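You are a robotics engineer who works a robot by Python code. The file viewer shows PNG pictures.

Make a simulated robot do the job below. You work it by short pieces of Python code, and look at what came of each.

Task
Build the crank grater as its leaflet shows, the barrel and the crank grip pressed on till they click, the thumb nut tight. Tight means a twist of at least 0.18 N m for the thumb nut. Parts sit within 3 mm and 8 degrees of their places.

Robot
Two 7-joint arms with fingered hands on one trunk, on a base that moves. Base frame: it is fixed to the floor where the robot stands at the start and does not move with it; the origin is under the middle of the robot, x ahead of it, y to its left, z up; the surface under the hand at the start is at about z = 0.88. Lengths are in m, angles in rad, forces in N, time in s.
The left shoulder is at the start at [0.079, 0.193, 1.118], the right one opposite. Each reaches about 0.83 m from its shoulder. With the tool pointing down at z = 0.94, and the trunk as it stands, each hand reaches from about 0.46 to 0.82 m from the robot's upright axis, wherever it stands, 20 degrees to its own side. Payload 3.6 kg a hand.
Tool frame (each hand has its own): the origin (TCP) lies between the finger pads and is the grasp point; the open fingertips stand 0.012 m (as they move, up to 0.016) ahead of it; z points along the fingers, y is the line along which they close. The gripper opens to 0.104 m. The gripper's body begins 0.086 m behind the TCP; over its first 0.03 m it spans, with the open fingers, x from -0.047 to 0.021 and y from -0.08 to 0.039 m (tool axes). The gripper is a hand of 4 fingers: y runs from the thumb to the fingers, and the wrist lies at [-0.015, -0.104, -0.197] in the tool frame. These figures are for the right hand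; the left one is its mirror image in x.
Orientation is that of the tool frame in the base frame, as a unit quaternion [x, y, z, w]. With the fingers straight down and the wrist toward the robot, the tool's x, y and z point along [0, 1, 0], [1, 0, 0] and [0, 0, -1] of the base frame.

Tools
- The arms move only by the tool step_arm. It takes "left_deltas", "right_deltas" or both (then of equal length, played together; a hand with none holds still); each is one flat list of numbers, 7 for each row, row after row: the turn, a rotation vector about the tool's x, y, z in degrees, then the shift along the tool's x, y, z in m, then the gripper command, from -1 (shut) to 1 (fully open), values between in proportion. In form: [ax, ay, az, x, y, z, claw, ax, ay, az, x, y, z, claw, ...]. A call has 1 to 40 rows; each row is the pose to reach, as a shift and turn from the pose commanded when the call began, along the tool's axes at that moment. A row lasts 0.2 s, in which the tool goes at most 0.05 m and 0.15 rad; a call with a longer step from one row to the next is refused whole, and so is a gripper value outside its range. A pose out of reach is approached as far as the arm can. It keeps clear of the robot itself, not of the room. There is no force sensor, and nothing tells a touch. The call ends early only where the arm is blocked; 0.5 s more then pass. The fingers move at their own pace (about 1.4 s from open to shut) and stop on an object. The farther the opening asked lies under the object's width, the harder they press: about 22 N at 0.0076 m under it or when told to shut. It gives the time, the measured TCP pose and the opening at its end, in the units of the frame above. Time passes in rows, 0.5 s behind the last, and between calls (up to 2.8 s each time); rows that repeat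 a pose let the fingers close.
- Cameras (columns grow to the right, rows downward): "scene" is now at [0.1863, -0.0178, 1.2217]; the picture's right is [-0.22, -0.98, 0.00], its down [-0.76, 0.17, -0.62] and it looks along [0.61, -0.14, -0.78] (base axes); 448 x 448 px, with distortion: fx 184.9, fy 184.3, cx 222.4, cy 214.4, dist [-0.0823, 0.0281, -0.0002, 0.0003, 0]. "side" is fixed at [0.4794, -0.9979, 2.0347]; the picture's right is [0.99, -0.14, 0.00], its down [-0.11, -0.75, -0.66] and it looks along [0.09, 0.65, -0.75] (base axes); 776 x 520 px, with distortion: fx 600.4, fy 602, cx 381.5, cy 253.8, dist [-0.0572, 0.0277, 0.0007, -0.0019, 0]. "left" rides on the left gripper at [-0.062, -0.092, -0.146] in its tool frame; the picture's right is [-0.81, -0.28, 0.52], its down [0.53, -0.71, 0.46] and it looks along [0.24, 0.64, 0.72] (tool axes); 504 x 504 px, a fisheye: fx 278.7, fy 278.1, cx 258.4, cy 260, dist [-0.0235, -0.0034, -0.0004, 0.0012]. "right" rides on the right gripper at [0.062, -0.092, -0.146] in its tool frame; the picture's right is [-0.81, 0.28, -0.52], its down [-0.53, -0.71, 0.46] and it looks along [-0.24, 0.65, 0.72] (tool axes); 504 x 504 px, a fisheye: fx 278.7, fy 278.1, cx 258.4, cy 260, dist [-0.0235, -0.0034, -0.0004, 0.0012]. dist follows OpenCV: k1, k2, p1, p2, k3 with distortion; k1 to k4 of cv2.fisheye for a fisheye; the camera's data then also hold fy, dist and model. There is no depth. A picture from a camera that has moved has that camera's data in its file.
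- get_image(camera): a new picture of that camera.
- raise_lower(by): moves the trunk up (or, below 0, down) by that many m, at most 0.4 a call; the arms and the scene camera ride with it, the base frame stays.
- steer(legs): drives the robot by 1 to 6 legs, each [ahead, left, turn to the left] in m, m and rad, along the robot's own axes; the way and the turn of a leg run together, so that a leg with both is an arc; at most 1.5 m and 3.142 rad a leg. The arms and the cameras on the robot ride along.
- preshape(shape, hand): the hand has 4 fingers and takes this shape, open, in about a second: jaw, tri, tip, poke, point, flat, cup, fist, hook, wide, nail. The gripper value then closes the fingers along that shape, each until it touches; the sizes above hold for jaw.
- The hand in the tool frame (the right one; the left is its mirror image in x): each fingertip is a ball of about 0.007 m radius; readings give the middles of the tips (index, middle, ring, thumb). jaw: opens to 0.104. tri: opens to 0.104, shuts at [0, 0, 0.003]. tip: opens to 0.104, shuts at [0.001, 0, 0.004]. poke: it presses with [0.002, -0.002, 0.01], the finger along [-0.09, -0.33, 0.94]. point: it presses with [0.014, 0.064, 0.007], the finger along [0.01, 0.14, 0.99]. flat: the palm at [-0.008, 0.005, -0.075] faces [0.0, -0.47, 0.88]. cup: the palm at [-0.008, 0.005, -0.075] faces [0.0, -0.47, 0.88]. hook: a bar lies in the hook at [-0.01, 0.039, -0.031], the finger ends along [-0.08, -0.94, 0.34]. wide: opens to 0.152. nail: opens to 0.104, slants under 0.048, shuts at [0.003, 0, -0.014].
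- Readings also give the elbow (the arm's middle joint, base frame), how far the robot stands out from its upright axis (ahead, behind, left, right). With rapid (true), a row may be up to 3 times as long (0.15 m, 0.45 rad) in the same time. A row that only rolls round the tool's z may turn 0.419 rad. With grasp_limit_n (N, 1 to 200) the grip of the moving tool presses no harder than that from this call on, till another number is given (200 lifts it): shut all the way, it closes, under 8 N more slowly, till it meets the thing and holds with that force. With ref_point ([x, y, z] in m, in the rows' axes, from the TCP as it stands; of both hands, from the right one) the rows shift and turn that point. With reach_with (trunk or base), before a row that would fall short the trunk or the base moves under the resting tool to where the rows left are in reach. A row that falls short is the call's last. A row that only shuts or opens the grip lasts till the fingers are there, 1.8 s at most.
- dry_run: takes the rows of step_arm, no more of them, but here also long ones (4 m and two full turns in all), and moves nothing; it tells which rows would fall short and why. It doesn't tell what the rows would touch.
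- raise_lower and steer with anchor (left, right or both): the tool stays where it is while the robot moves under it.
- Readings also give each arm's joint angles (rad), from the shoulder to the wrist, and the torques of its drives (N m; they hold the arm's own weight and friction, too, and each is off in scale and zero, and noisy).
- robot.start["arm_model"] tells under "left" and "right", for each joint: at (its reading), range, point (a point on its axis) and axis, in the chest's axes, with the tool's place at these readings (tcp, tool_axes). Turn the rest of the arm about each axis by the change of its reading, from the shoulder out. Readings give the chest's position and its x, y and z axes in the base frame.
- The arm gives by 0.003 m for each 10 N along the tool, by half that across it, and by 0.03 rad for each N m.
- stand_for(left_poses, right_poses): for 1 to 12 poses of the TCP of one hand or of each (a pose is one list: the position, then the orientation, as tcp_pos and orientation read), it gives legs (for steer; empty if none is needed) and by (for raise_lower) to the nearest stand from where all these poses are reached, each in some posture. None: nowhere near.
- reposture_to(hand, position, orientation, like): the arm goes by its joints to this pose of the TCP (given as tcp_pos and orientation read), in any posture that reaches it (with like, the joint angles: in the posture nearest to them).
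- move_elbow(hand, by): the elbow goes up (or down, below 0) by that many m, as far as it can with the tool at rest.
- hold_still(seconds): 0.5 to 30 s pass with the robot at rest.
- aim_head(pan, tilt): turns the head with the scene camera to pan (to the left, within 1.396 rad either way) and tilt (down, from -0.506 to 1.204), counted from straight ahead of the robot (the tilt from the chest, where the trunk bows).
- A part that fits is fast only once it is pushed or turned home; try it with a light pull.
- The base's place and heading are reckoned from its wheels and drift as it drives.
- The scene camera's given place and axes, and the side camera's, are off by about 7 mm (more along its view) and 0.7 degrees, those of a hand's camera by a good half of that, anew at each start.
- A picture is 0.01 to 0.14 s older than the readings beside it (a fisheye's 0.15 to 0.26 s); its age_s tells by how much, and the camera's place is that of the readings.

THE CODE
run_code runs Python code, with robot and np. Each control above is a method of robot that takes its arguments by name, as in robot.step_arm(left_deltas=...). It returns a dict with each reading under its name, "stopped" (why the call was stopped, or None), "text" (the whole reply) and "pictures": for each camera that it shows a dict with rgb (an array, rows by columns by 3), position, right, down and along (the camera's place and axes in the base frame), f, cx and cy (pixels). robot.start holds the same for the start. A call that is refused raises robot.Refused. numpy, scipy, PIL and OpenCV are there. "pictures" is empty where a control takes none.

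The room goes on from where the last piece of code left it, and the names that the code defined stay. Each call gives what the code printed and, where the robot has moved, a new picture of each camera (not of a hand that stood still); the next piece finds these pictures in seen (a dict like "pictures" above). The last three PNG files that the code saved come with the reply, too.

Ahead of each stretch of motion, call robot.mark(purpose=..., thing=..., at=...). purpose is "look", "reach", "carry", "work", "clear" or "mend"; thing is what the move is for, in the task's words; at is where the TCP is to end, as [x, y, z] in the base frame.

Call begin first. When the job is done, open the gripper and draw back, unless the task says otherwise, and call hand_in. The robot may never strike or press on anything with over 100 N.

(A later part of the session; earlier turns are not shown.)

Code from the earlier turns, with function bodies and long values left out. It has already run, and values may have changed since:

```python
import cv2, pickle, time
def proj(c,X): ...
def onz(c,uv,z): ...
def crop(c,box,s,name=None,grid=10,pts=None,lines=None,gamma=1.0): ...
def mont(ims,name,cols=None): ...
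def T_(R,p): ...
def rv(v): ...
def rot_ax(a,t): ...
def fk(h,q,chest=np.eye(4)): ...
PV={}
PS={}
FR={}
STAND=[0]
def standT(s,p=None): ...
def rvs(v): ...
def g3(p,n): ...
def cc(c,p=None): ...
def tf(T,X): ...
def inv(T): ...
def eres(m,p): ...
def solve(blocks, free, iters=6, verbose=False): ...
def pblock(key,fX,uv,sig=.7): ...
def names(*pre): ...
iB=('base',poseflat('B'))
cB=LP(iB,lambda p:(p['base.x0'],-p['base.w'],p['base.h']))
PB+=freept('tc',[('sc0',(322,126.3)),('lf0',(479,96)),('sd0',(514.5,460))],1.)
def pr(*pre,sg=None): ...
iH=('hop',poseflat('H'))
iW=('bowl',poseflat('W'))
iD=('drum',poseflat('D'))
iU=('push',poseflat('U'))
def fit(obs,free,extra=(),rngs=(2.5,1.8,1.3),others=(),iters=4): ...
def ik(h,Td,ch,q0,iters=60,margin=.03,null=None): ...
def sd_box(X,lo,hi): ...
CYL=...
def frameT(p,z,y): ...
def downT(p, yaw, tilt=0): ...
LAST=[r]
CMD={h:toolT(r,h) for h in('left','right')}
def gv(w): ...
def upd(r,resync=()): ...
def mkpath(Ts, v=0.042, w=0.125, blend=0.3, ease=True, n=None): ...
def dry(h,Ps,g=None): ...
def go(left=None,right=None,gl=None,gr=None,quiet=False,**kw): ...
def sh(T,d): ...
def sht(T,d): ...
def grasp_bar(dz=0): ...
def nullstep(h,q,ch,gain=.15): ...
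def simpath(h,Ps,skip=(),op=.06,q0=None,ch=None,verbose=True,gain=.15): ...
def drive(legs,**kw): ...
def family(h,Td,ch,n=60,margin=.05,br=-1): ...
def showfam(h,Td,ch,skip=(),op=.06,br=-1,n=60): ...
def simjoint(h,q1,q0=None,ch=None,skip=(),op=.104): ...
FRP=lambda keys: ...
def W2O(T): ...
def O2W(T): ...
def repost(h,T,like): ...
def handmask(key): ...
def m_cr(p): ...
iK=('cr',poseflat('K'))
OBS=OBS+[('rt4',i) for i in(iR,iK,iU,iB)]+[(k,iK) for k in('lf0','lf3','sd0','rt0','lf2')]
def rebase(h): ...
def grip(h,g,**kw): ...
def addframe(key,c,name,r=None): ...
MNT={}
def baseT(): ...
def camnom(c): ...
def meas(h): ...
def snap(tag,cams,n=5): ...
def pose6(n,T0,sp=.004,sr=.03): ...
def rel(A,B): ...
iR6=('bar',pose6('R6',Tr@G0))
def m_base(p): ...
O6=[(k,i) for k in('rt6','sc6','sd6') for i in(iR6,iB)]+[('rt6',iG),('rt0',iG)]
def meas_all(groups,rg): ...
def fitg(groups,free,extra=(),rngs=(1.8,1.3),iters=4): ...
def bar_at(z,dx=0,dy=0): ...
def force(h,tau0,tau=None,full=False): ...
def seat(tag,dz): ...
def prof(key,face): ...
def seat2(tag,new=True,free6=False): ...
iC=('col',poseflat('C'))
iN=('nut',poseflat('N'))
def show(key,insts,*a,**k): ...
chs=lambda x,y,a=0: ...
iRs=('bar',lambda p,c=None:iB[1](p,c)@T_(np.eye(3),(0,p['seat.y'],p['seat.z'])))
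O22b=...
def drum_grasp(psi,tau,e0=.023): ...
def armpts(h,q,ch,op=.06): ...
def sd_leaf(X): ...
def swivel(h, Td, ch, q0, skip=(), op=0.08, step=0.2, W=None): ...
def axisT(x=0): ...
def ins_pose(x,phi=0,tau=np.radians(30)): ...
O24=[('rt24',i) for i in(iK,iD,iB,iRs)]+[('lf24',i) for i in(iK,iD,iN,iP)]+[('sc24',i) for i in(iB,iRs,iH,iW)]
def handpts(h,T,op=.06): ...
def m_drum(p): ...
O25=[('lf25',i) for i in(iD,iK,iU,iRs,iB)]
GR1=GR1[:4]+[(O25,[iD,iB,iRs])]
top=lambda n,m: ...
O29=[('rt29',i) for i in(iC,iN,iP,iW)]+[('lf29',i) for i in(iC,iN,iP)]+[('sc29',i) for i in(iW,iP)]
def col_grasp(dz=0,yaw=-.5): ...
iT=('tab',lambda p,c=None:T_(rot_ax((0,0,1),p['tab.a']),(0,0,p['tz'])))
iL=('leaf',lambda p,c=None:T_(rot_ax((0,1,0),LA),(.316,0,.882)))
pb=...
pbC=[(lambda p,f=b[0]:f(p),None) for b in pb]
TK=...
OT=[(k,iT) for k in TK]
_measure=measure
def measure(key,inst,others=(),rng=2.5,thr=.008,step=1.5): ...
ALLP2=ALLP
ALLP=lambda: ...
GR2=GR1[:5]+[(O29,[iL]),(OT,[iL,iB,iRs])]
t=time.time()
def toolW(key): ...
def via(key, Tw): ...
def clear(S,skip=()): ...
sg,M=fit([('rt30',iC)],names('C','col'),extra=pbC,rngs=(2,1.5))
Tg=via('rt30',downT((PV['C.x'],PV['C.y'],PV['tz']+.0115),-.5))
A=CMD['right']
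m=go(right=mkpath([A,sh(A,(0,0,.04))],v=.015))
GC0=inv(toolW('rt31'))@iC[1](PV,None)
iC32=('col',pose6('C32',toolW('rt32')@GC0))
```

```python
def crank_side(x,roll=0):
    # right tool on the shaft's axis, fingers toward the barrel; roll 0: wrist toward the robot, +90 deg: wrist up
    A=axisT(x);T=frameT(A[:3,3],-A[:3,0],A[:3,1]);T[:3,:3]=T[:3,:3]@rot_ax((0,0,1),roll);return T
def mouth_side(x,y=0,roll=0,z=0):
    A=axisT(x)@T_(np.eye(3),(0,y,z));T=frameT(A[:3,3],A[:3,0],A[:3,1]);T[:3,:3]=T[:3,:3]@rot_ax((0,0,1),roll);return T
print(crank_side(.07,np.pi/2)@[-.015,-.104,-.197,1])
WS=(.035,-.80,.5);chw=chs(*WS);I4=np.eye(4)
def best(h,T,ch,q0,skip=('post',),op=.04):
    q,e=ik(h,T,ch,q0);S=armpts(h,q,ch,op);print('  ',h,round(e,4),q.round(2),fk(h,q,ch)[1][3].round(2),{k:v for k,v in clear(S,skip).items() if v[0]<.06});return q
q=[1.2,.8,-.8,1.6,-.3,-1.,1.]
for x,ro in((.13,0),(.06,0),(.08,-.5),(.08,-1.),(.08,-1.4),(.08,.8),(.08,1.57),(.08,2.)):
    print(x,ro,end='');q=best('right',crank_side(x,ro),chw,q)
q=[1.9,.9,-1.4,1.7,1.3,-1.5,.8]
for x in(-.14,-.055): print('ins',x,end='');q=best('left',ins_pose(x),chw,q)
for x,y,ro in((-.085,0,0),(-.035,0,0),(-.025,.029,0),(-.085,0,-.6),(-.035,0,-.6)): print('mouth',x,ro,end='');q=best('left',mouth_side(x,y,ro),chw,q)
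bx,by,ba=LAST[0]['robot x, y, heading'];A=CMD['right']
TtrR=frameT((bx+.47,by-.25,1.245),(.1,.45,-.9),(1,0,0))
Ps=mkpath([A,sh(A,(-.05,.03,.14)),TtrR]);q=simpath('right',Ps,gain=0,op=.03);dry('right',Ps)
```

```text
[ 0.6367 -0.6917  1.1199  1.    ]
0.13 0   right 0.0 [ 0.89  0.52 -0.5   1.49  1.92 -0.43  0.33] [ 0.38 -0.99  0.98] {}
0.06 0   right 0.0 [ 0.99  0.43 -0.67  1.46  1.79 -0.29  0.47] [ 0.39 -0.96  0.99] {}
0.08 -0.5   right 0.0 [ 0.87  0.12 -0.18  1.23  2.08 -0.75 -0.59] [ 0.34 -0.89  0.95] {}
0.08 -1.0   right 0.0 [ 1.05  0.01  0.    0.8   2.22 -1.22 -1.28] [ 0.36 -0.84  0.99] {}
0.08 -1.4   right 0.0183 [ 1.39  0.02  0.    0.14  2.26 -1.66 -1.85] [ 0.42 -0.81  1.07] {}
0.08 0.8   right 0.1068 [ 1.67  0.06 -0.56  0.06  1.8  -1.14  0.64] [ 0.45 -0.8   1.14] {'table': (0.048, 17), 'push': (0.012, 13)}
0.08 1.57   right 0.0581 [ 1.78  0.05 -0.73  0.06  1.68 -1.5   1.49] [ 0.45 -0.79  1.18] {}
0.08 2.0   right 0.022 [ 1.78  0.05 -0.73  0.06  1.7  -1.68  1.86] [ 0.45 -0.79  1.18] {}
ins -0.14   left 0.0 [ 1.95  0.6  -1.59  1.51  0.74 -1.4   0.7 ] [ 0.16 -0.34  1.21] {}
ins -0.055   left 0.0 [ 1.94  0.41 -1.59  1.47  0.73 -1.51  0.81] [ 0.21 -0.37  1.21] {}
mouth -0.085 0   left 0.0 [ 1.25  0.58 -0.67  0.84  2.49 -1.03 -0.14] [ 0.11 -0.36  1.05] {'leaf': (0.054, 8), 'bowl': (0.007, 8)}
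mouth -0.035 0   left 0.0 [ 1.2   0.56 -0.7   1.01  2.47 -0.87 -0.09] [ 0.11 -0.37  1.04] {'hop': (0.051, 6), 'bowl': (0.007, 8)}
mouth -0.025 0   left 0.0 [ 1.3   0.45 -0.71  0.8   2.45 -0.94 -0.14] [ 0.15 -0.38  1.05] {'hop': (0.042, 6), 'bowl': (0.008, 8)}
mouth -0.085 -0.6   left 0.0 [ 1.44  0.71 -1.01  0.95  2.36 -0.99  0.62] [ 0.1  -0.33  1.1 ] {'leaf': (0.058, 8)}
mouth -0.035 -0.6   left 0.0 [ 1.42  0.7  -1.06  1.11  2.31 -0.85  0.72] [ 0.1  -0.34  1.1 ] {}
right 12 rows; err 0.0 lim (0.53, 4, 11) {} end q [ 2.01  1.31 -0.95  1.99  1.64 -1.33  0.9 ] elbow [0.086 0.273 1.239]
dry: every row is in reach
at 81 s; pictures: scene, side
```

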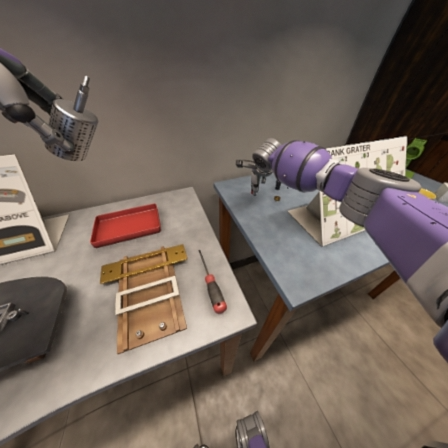

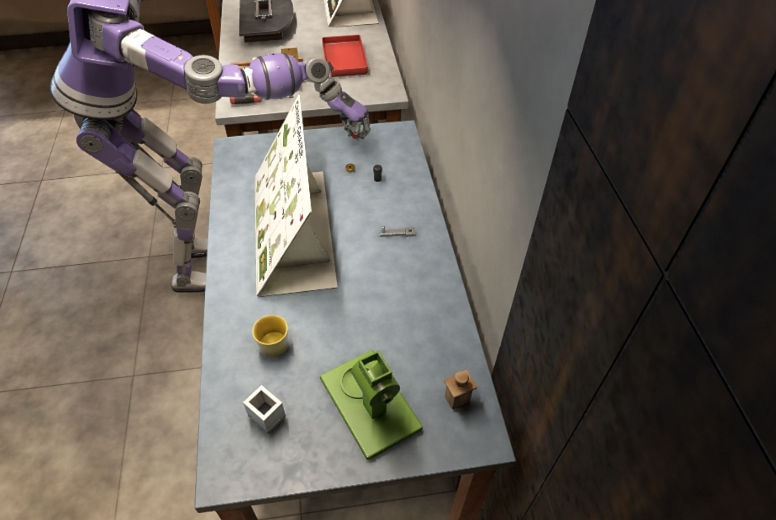

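```python
m=go(right=Ps);print(m['right_fingertips'])
robot.mark(purpose="carry",thing="drum",at=[0.535,-0.385,1.017])
r=drive([[0.0,-1.48,0.0]])
snap(33,['right','left','scene','side'])
```

```text
right t 84.0 pos [0.4005, 0.5145, 1.2469] off(tool,mm) [ 3.1  0.7 -0.5] deg [-0.17 -0.11 -0.3 ] w 0.0141 q [1.979, 1.297, -0.915, 1.991, 1.63, -1.342, 0.904] elb [0.0877, 0.2737, 1.2386] chest [-0.0281, 0.7635, 1.2292]
[[0.0088, 0.017, 0.0042], [-0.0088, 0.0097, 0.0019], [-0.0248, -0.0045, -0.0655], [0.0004, -0.0135, 0.0021]]
t 96.8 stopped None base [-0.0965, -0.661, -0.037] chest [-0.0576, -0.6641, 1.2284]
  left [0.4143, -0.5773, 1.2568] [0.696, 0.69, -0.08, 0.18] w 0.0419 q [2.042, 0.806, -0.948, 2.004, 1.257, -1.571, 1.265] elb [0.2079, -0.2686, 1.2542]
  right [0.3673, -0.9189, 1.247] [0.7, 0.675, 0.197, -0.125] w 0.0141 q [1.977, 1.297, -0.915, 1.991, 1.63, -1.342, 0.904] elb [0.054, -1.1589, 1.2415]
at 97 s; pictures: scene, right, left, side
```

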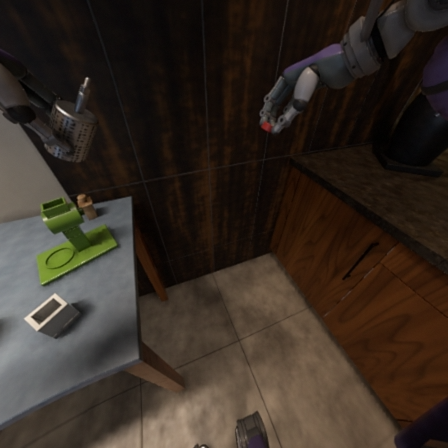

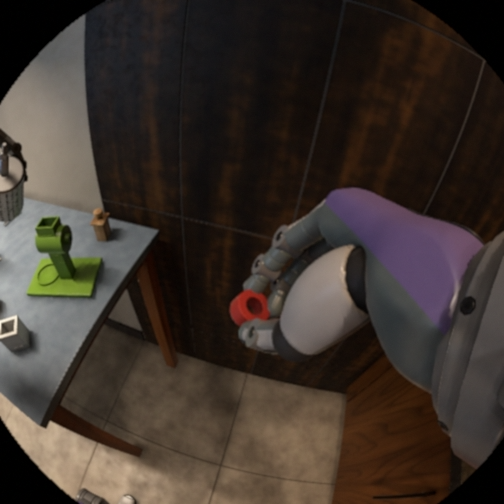

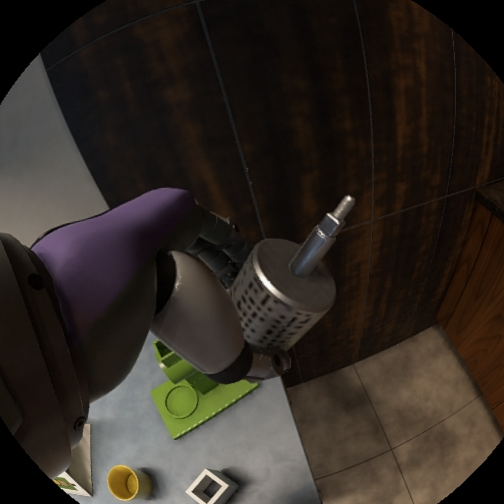

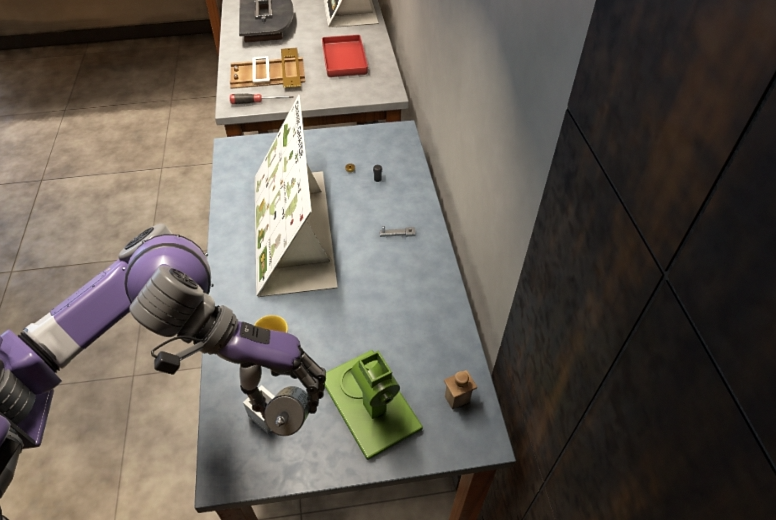

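```python
print(LAST[0]['right_fingertips'])
iC33=('col',pose6('C33',toolW('rt33')@GC0));FR['rt33']['mask']=[]
mont([show('rt32',[iC32],box=(215,260,300,360),s=7,gamma=.7),show('rt33',[iC33],box=(215,260,300,360),s=7,gamma=.7)],'a.png')
FR['rt33']['mask']=handmask('rt33')
S=f's{STAND[0]}'
for a,s_ in(('x',.05),('y',.08),('a',.05)): PS[f'{S}.{a}']=(PS[f'{S}.{a}'][0],s_)
cor=lambda a,b:(lambda p:tf(iT[1](p),np.array([p['tab.'+a],p['tab.'+b],0])))
pb2=[pblock('sc33',cor('x1','y0'),(131.5,197),1),pblock('sc33',cor('x0','y0'),(140,355),1),pblock('rt33',cor('x1','y0'),(158.5,231),1),pblock('rt33',cor('x0','y0'),(43,421),1),pblock('lf33',cB,(174,439),1)]
solve([(b[0],None) for b in pb2],names(S),10);pr(S);print([b[0](PV).round(1) for b in pb2])
O33=[(k,i) for k in('rt33','sc33','lf33') for i in(iB,iH,iT)]+[('rt33',iRs),('sc33',iRs),('lf33',iW)]
sg,M=fit(O33,names(S),rngs=(4,2.5,1.5),others=[iB,iRs]);pr(S,sg=sg)
def truebase():
    x,y,a=LAST[0]['robot x, y, heading'];T=standT(STAND[0])@T_(rot_ax((0,0,1),a),(x,y,0));return T[0,3],T[1,3],np.arctan2(T[1,0],T[0,0])
print(truebase(),'leg',onz(cc('sc33'),[(185,386),(178,392)],0),onz(cc('rt33'),[(141,450),(138,457)],0))
mont([show(k,[iB,iRs],s=400) for k in('rt33','sc33','lf33')],'b.png')
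```

```text
[[0.0088, 0.017, 0.0042], [-0.0088, 0.0097, 0.0019], [-0.0248, -0.0045, -0.0655], [0.0007, -0.014, 0.0039]]
s6.x=-0.0048, s6.y=-0.0139, s6.a=0.0024, s6.z=0.0001
[array([-0.4, -1.7]), array([ 0.8, -0.6]), array([-0.1, -2.5]), array([-2.8,  2.8]), array([-0.3, -1.3])]
s6.x=-0.0040±0.0004, s6.y=-0.0164±0.0003, s6.a=0.0098±0.0013, s6.z=-0.0001±0.0002
(np.float64(-0.09499156312686696), np.float64(-0.6837390303422355), np.float64(-0.02721086473394268)) leg [[ 0.2192 -0.5618  0.    ]
 [ 0.2087 -0.5208  0.    ]] [[ 0.2517 -0.5589  0.    ]
 [ 0.21   -0.5574  0.    ]]
at 97 s; pictures: a.png, b.png
```

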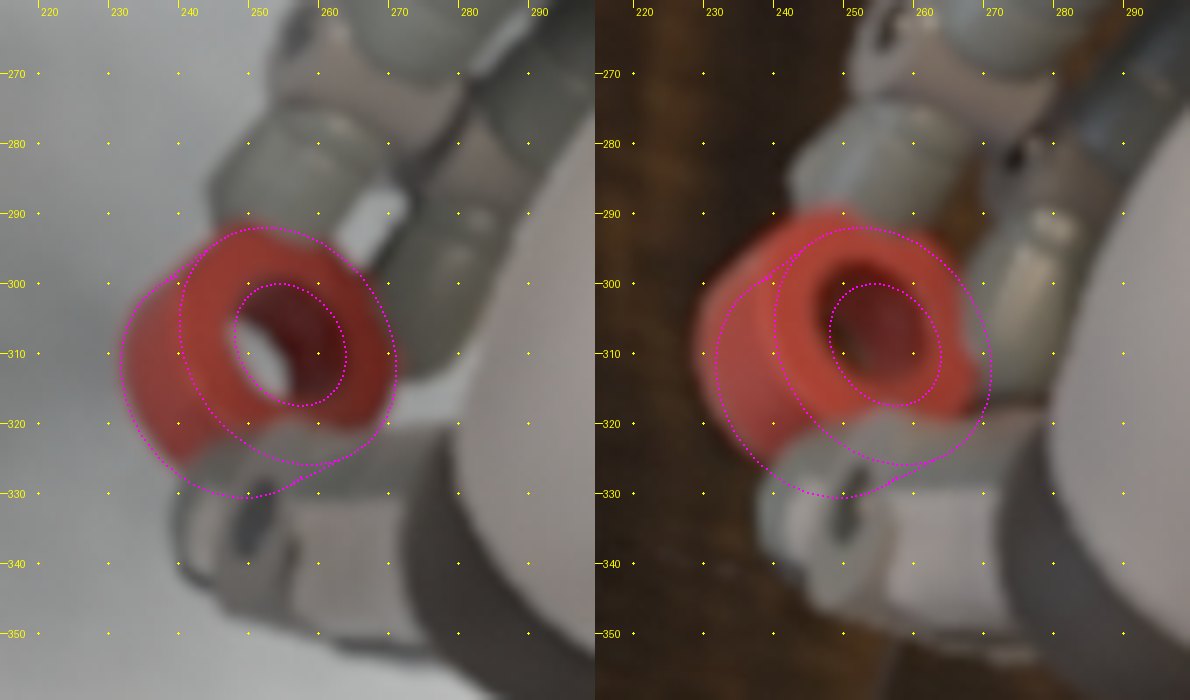

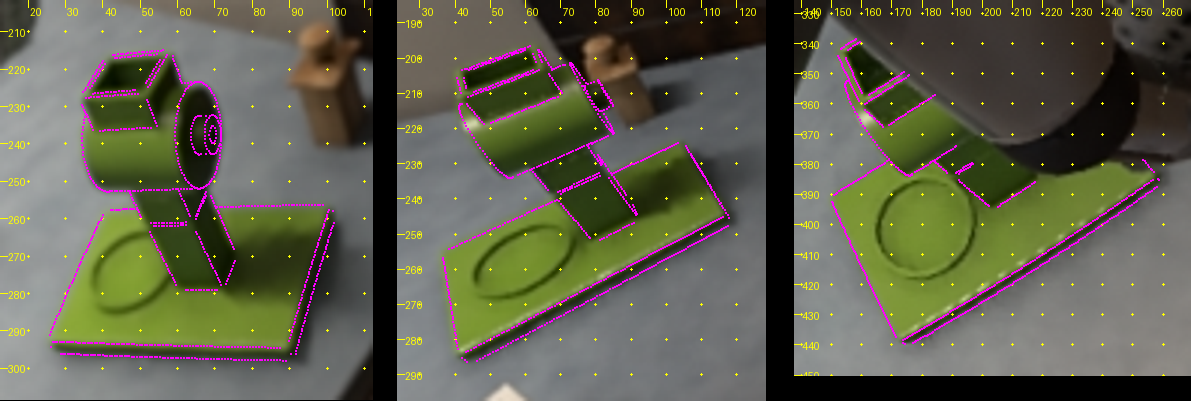

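```python
r=drive([[0.100,-0.145,0.527]])
r=upd(robot.aim_head(pan=0.12,tilt=0.68))
snap(34,['right','left','scene','side'])
S=f's{STAND[0]}'
for a,s_ in(('x',.02),('y',.02),('a',.03)): PS[f'{S}.{a}']=(PS[f'{S}.{a}'][0],s_)
mont([show(k,[iB,iRs,iT],box=(0,0,504,504),s=1.6,grid=50) for k in('rt34','sc34','lf34')],'b.png',2)
```

```text
t 99.1 stopped None base [0.0304, -0.7704, 0.497] chest [0.0632, -0.7582, 1.2297]
  left [0.4255, -0.4456, 1.256] [0.49, 0.849, -0.03, 0.195] w 0.0419 q [2.042, 0.808, -0.948, 2.004, 1.257, -1.571, 1.265] elb [0.0894, -0.285, 1.2529]
  right [0.5578, -0.7649, 1.2477] [0.5, 0.834, 0.156, -0.174] w 0.0135 q [1.977, 1.297, -0.915, 1.991, 1.63, -1.342, 0.904] elb [0.4038, -1.1266, 1.2347]
at 100 s; pictures: scene, right, left, side, b.png
```

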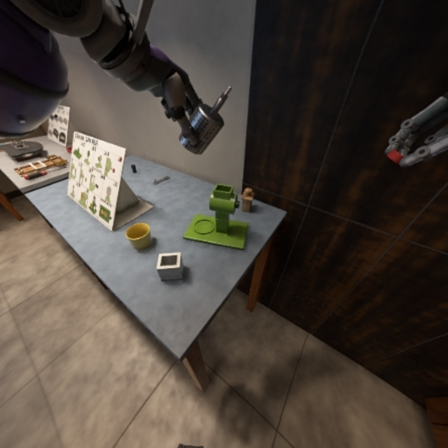

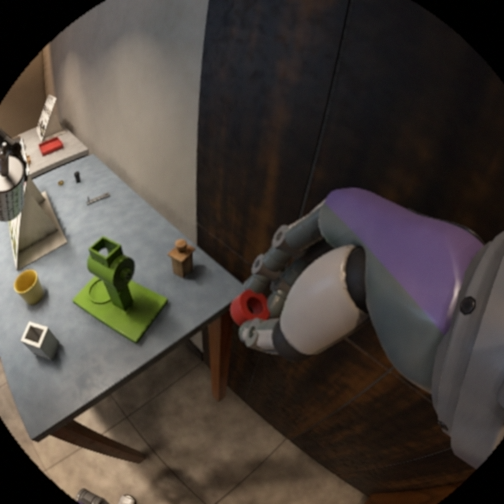

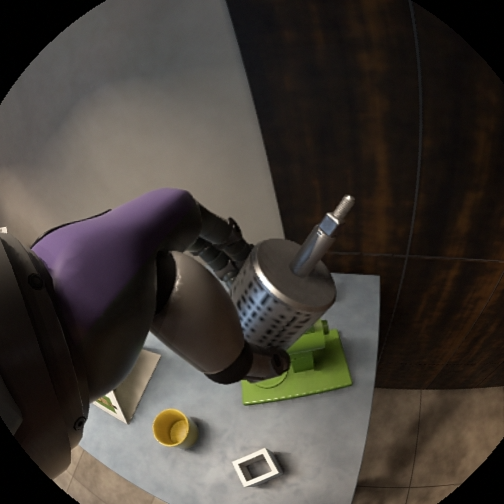

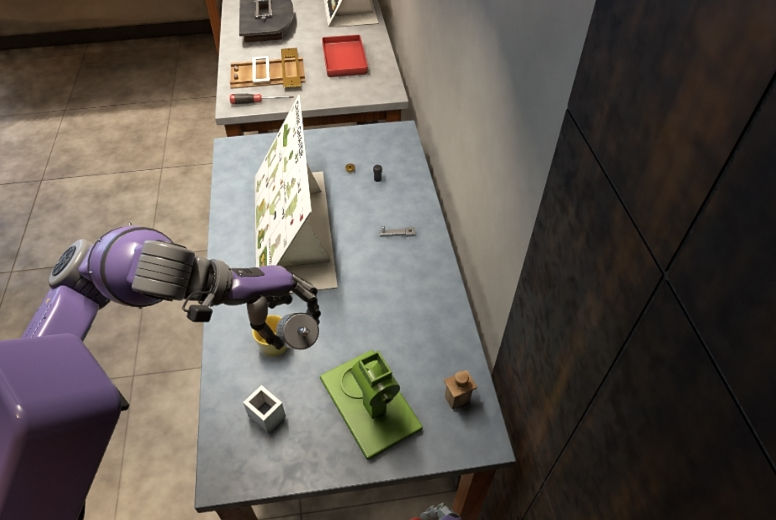

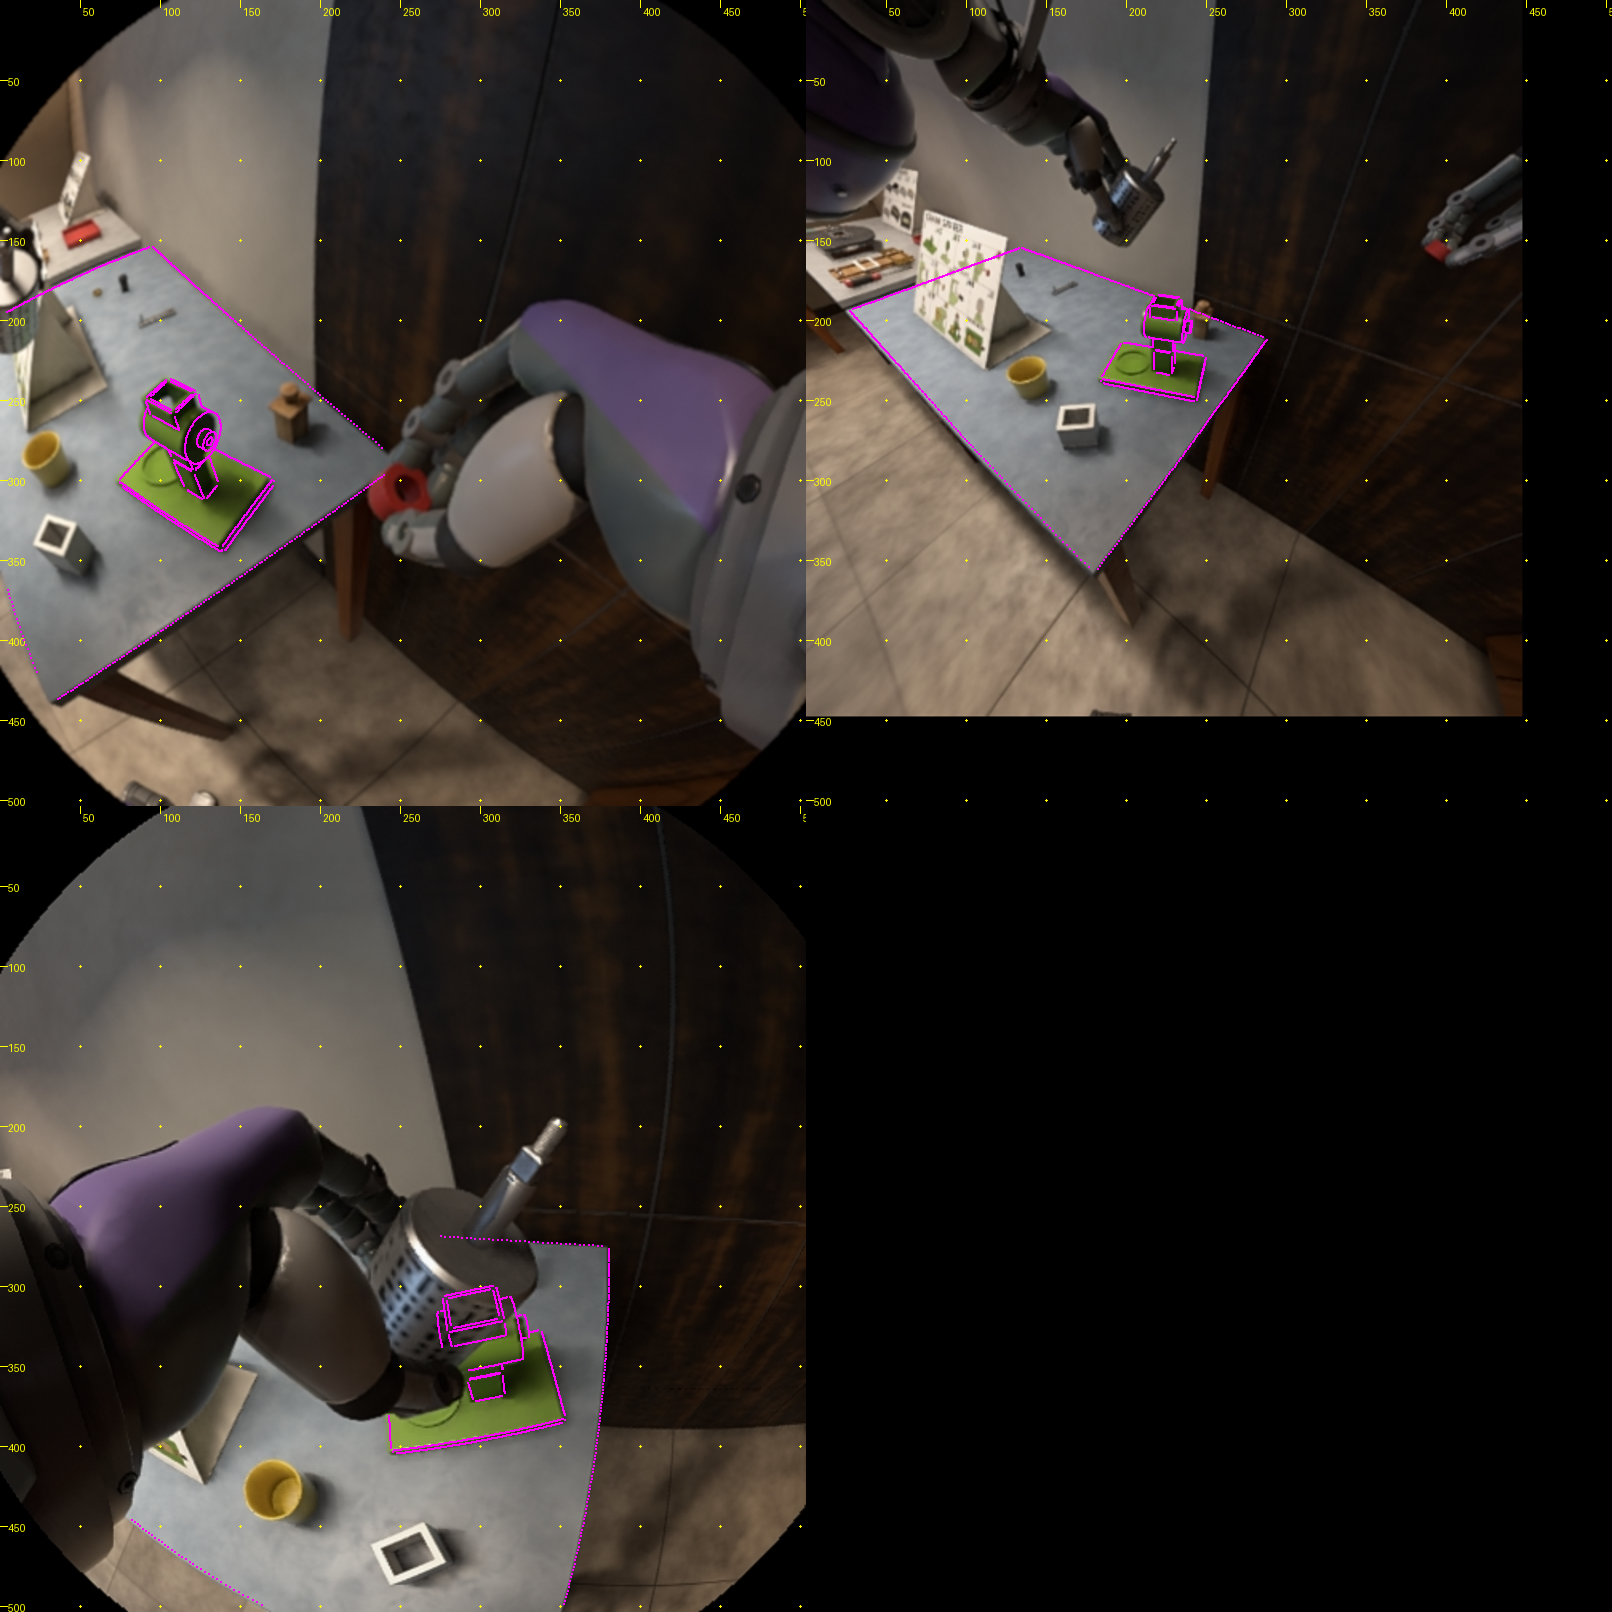

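```python
def toolWp(key,p):
    c=FR[key]
    if 'Tn' not in c: c['Tn']=camnom(c)
    return standT(c['stand'],p)@c['Tn']@T_(rvs(g3(p,key+'.r')),g3(p,key+'.t'))@inv(MNT[c['name']])
def held(model,h,Gf,tag): 
    k=('lf' if h=='left' else 'rt')+str(tag);return (model,lambda p,c=None:toolWp(k,p)@Gf(p))
snap(34,['scene'])
GD=pose6('GD',inv(toolW('lf27'))@iD[1](PV,None),.002,(.02,.02,.1))
iD34=held('drum','left',GD,34);iD33=held('drum','left',GD,33)
O34=[(k,i) for k in('rt34','sc34','lf34') for i in(iB,iH,iT,iW,iRs)]+[('rt34',iU)]
sg,M=fit(O34,names(S),rngs=(4,2.5,1.5),others=[iB,iRs,iL,iD34]);pr(S,sg=sg);print(truebase())
mont([show(k,[i],s=450,pad=8) for k,i in(('lf34',iD34),('rt34',iD34),('sc34',iD34),('sd34',iD34),('sc33',iD33),('sd33',iD33))],'b.png',3)
crop(FR['lf34'],(305,185,365,255),12,'a.png',gamma=.7)
```

```text
s7.x=0.0013±0.0003, s7.y=-0.0193±0.0002, s7.a=0.0047±0.0008, s7.z=-0.0005±0.0002
(np.float64(0.03501766627757612), np.float64(-0.7922445387130977), np.float64(0.5036623219026948))
at 100 s; pictures: b.png, a.png
```

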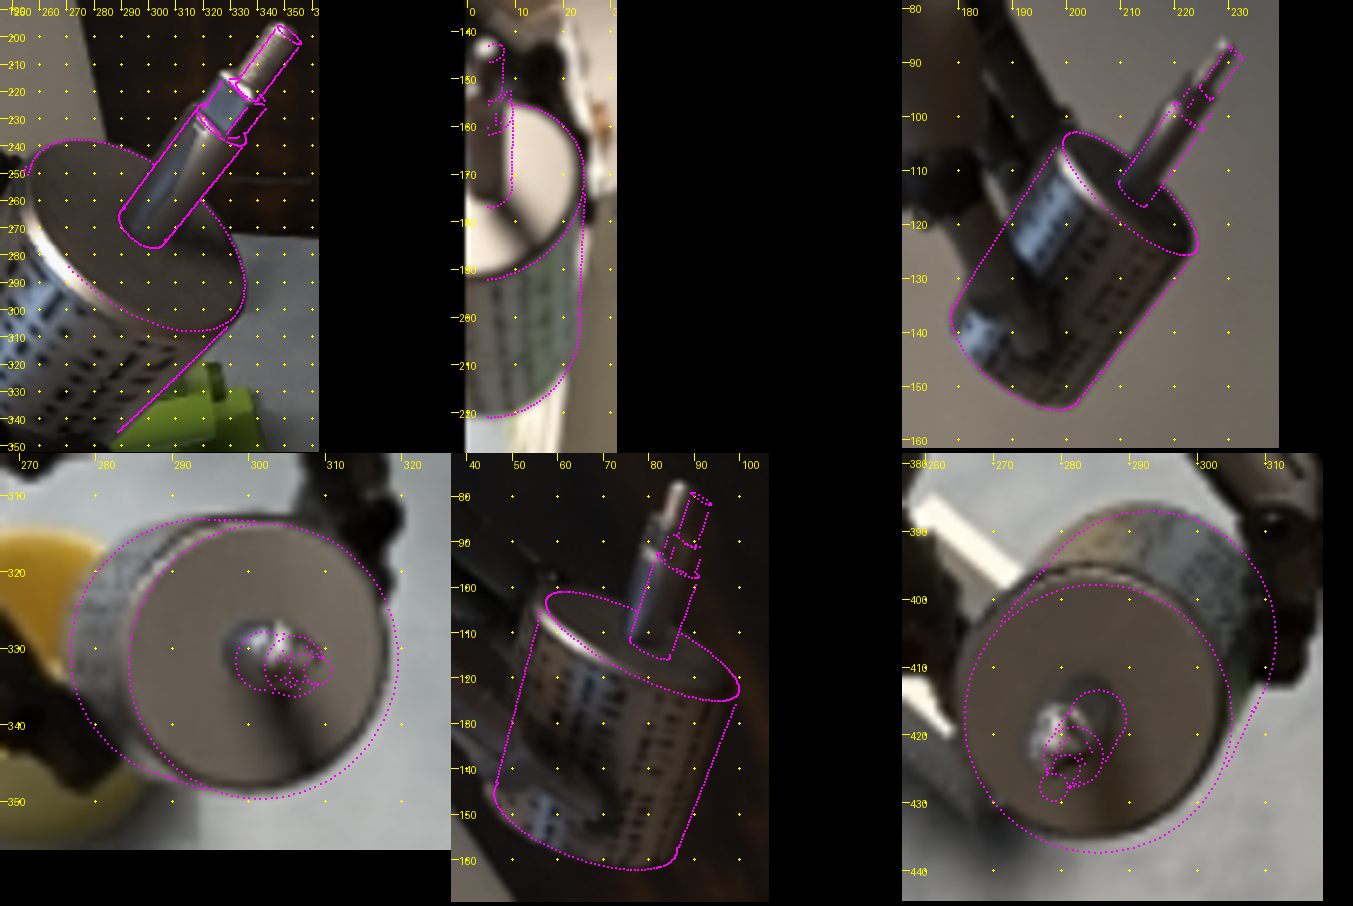

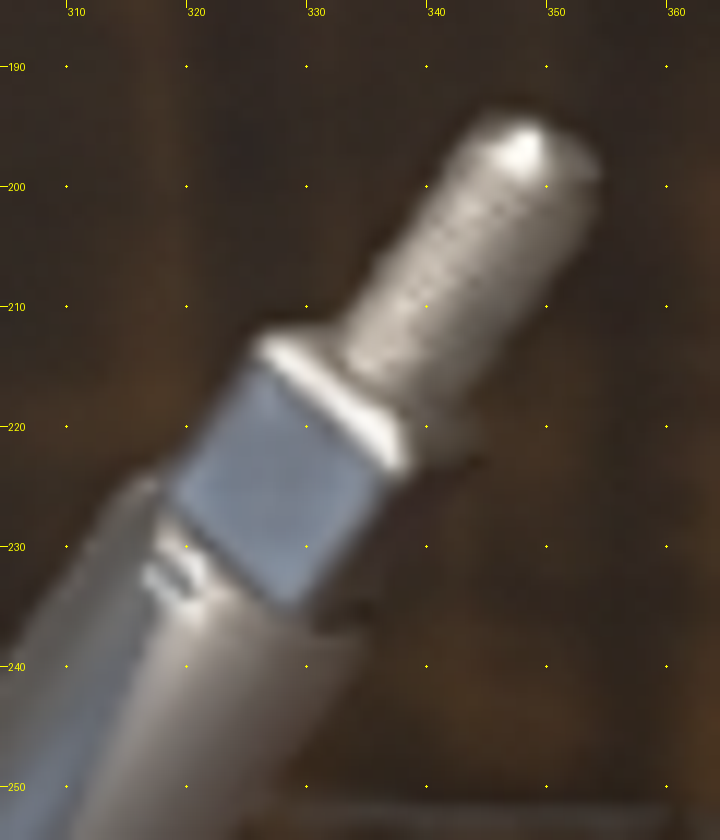

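```python
def dpt(inst,sx,sy,zn): return lambda p:tf(inst[1](p),np.array([sx*p['drum.sq'],sy*p['drum.sq'],p['drum.'+zn]]))
C=cc('lf34')
for sx in(1,-1):
    for sy in(1,-1): print(sx,sy,proj(C,dpt(iD34,sx,sy,'sh')(PV)).round(1))
pbq=[pblock('lf34',dpt(iD34,1,1,'sh'),(325.5,213.3),.5),pblock('lf34',dpt(iD34,-1,1,'sh'),(338,223),.5),pblock('lf34',dpt(iD34,1,1,'sh0'),(318.3,225.5),.5),pblock('lf34',dpt(iD34,-1,1,'sh0'),(328.7,236),.5),pblock('lf34',dpt(iD34,-1,-1,'sh'),(344.7,222),.7)]
tipf=lambda inst:(lambda p:tf(inst[1](p),np.array([0,0,p['drum.th']])))
pbt=[pblock('sd34',tipf(iD34),(306.3,330.7),1),pblock('sd33',tipf(iD33),(277,424),1),pblock('sc33',tipf(iD33),(87.7,77.3),.7),pblock('sc34',tipf(iD34),(229.7,86.3),.7)]
PS['drum.sq']=(.004,.001)
for i in range(3): PS[f'GD.r{i}']=(0,.05 if i<2 else .3)
solve(pbq+pbt,names('GD')+['drum.sq'],8);pr('GD','drum.sq');print([b[0](PV).round(1) for b in pbq+pbt])
OD=[('lf34',iD34),('rt34',iD34),('sc34',iD34),('sd34',iD34),('sc33',iD33),('sd33',iD33),('lf33',iD33)]
sg,M=fit(OD,names('GD','drum.sq'),extra=pbq,rngs=(3,2,1.5));pr('GD',sg=sg)
GR3=[(OBS,()),(O6+[('rt6',iD),('rt6',iK)],[iR6,iB]),(O22b,[iB,iRs]),(O24,[iB,iRs]),(O25,[iD,iB,iRs]),(O29,[iL]),(OT,[iL,iB,iRs]),(O33,[iB,iRs,iD33]),(O34,[iB,iRs,iL,iD34]),(OD,())]
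t=time.time();sg,M=fitg(GR3,ALLP()+names('R6','GD'),PB[15:]+pbC+pbq,rngs=(1.6,),iters=5);print(time.time()-t)
pr('left','right','scene');pr('GD','drum',sg=sg);pr('B','bar','seat','s7','tz');pr('lf34','rt34','sc34','lf33')
mont([show(k,[i],s=450,pad=8) for k,i in OD[:6]],'b.png',3)
```

```text
1 1 [[328.1 215.2]]
1 -1 [[335.3 215.7]]
-1 1 [[337.1 224.7]]
-1 -1 [[344.1 224.9]]
drum.sq=0.0038, GD.r0=-0.0426, GD.t0=-0.0013, GD.r1=0.0090, GD.t1=-0.0008, GD.r2=0.1382, GD.t2=0.0024
[array([ 2.2, -0.9]), array([-0.3,  0.5]), array([-1.2,  0.7]), array([-0.5,  0.4]), array([-0.2, -0.7]), array([0.3, 0.8]), array([-0.6,  1.4]), array([ 1.2, -0.2]), array([ 0.8, -1.3])]
GD.r0=0.0041±0.0029, GD.t0=-0.0027±0.0002, GD.r1=0.0229±0.0019, GD.t1=0.0024±0.0002, GD.r2=0.0737±0.0245, GD.t2=0.0018±0.0001
21.938772439956665
scene.r0=-0.0029, scene.t0=-0.0013, scene.r1=0.0040, scene.t1=0.0016, scene.r2=-0.0010, scene.t2=-0.0069, scene.f=0.0004, left.r0=-0.0055, left.t0=0.0007, left.r1=0.0066, left.t1=-0.0005, left.r2=0.0005, left.t2=0.0040, left.f=0.0017, right.r0=-0.0008, right.t0=-0.0008, right.r1=0.0005, right.t1=0.0018, right.r2=-0.0054, right.t2=0.0012, right.f=-0.0003
drum.r=0.0267±0.0001, drum.h=0.0697±0.0003, drum.sr=0.0056±0.0001, drum.sh=0.1065±0.0003, drum.tr=0.0026±0.0001, drum.th=0.1199±0.0003, drum.sh0=0.0984±0.0003, drum.sq=0.0038±0.0001, drum.rt=0.0259±0.0001, GD.r0=0.0002±0.0032, GD.t0=-0.0014±0.0008, GD.r1=0.0221±0.0024, GD.t1=0.0017±0.0007, GD.r2=0.0661±0.0246, GD.t2=0.0010±0.0007
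tz=0.8797, B.x=0.5532, B.y=-0.4374, B.a=-1.1959, bar.fx=0.0200, bar.fy=0.0168, bar.H=0.0574, bar.R=0.0323, bar.x0=-0.0332, bar.x1=0.0409, bar.cx0=-0.0239, bar.cx1=0.0277, bar.cy=0.0207, bar.ct=0.1075, bar.cw=0.0036, bar.br=0.0116, bar.bx=0.0515, bar.ri=0.0274, bar.hr=0.0050, seat.z=0.0789, seat.y=0.0003, s7.x=0.0013, s7.y=-0.0197, s7.a=0.0055, s7.z=-0.0001
lf33.r0=-0.0003, lf33.t0=-0.0000, lf33.r1=0.0007, lf33.t1=0.0001, lf33.r2=-0.0002, lf33.t2=-0.0001, rt34.r0=-0.0004, rt34.t0=0.0002, rt34.r1=0.0008, rt34.t1=0.0000, rt34.r2=-0.0004, rt34.t2=-0.0001, lf34.r0=-0.0009, lf34.t0=-0.0001, lf34.r1=-0.0008, lf34.t1=0.0001, lf34.r2=0.0001, lf34.t2=0.0001, sc34.r0=0.0000, sc34.t0=-0.0001, sc34.r1=-0.0002, sc34.t1=0.0001, sc34.r2=0.0004, sc34.t2=0.0001
at 100 s; pictures: b.png
```

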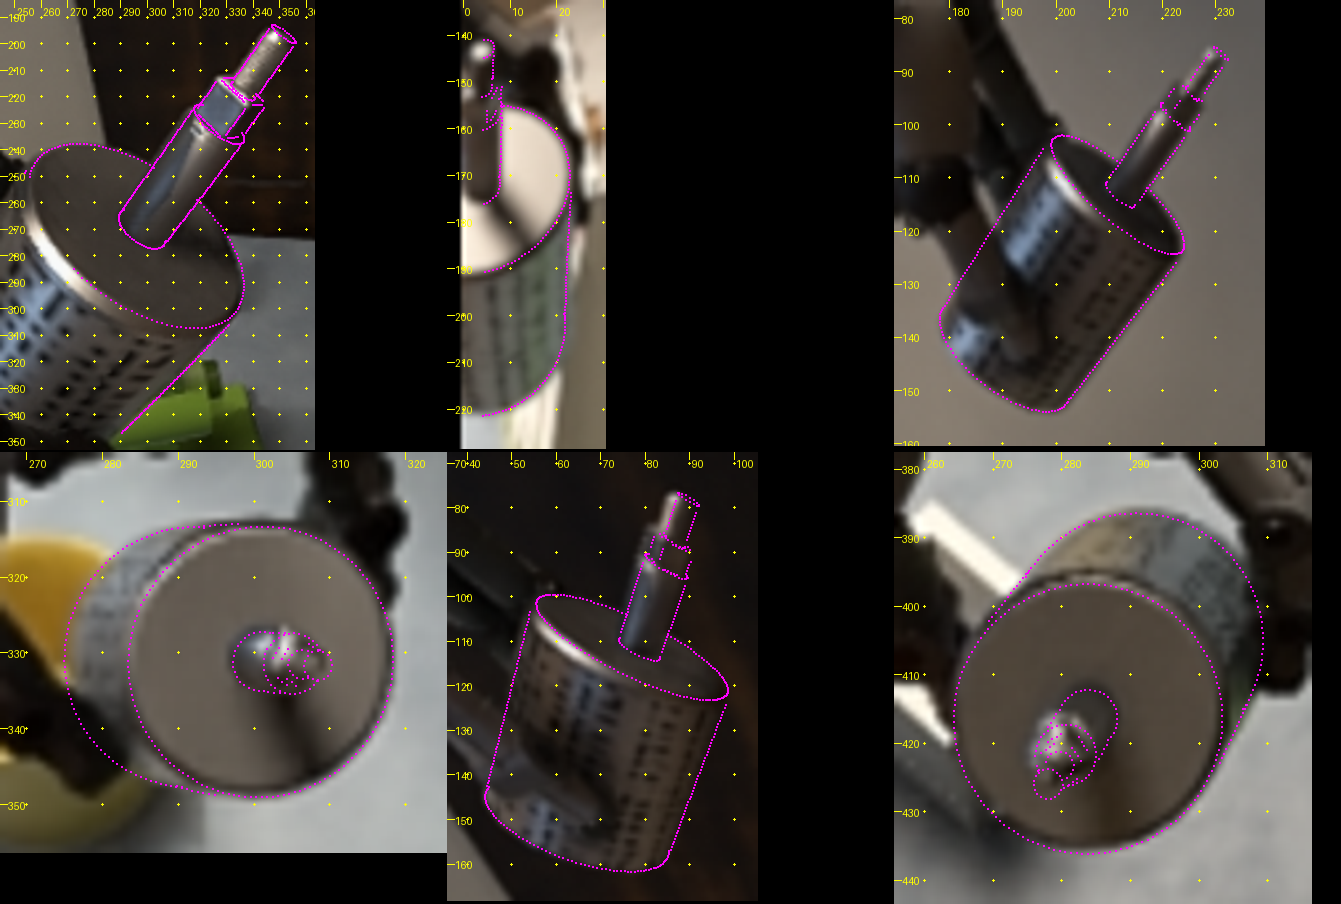

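```python
def align(T0,G,p_t,d_t):
    # least turn of the tool pose T0 that puts the held part's origin at p_t and its z along d_t
    d=(T0@G)[:3,2];ax=np.cross(d,d_t);R=rv(ax/max(np.linalg.norm(ax),1e-12)*np.arctan2(np.linalg.norm(ax),d@d_t))@T0[:3,:3]
    return T_(R,np.asarray(p_t)-R@G[:3,3])
def drum_at(x,dy=0,dz=0):  # x: the drum's open end along the base's x
    A=axisT(x)@T_(np.eye(3),(0,dy,dz));return align(ins_pose(x),GD(PV),A[:3,3],A[:3,0])
x0=PV['bar.x0'];CMD['left']=sht(meas('left'),(0,-.003,0));A=CMD['left']
T1=W2O(drum_at(x0-.145));T2=W2O(drum_at(x0-.082))
Ps=mkpath([A,sh(W2O(drum_at(x0-.15)),(0,0,.07)),T1],blend=.4)+mkpath([T1,T2],v=.022);q=simpath('left',Ps,gain=0,op=.055)
print(np.array([tf(inv(axisT())@O2W(P_)@GD(PV),np.array([0,0,.12])) for P_ in Ps]).round(3)[-12:])
if dry('left',Ps):
    m=go(left=Ps);print(rel(CMD['left'],meas('left')))
```

```text
left 16 rows; err 0.0 lim (0.42, 6, 2) {'post': (-0.008, 16, 15)} end q [ 1.87  0.48 -1.49  1.48  0.67 -1.49  0.69] elbow [ 0.185 -0.339  1.193]
[[-0.005 -0.057  0.185]
 [-0.019 -0.041  0.153]
 [-0.035 -0.025  0.119]
 [-0.051 -0.01   0.081]
 [-0.061 -0.     0.039]
 [-0.059 -0.     0.012]
 [-0.058 -0.     0.   ]
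 [-0.05  -0.     0.   ]
 [-0.033 -0.     0.   ]
 [-0.014 -0.     0.   ]
 [-0.001 -0.     0.   ]
 [ 0.005 -0.     0.   ]]
dry: every row is in reach
left t 103.9 pos [0.5217, -0.3293, 1.0184] off(tool,mm) [0.7 2.6 1.5] deg [ 0.17 -0.31 -0.23] w 0.042 q [1.855, 0.471, -1.464, 1.456, 0.656, -1.492, 0.672] elb [0.1836, -0.3392, 1.1856] chest [0.0629, -0.7582, 1.2301]
[ 1.4  2.9  1.   0.1 -0.2 -0.1]
at 104 s; pictures: scene, left, side
```

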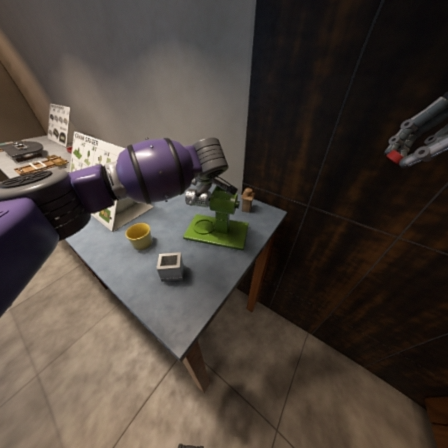

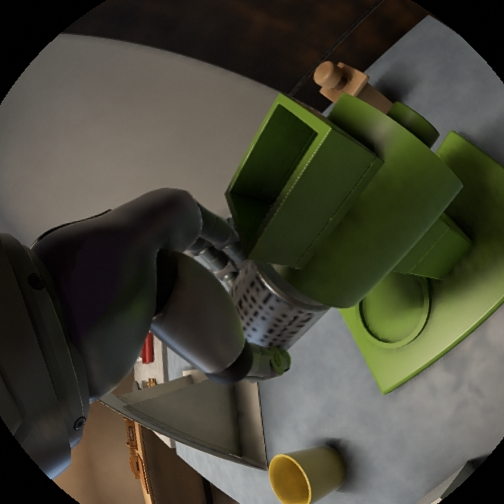

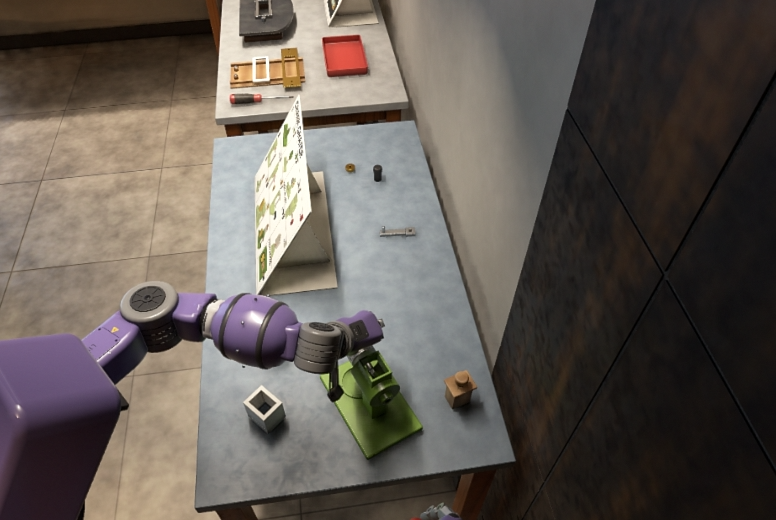

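```python
snap(35,['left','right','scene','side'])
iD35=held('drum','left',GD,35)
mont([show('lf35',[iRs,iB,iD35],box=(215,85,504,400),s=3.5),show('rt35',[iRs,iB,iD35],box=(50,200,180,345),s=7)],'a.png')
```

```text
at 104 s; pictures: none, as the robot has not moved
```

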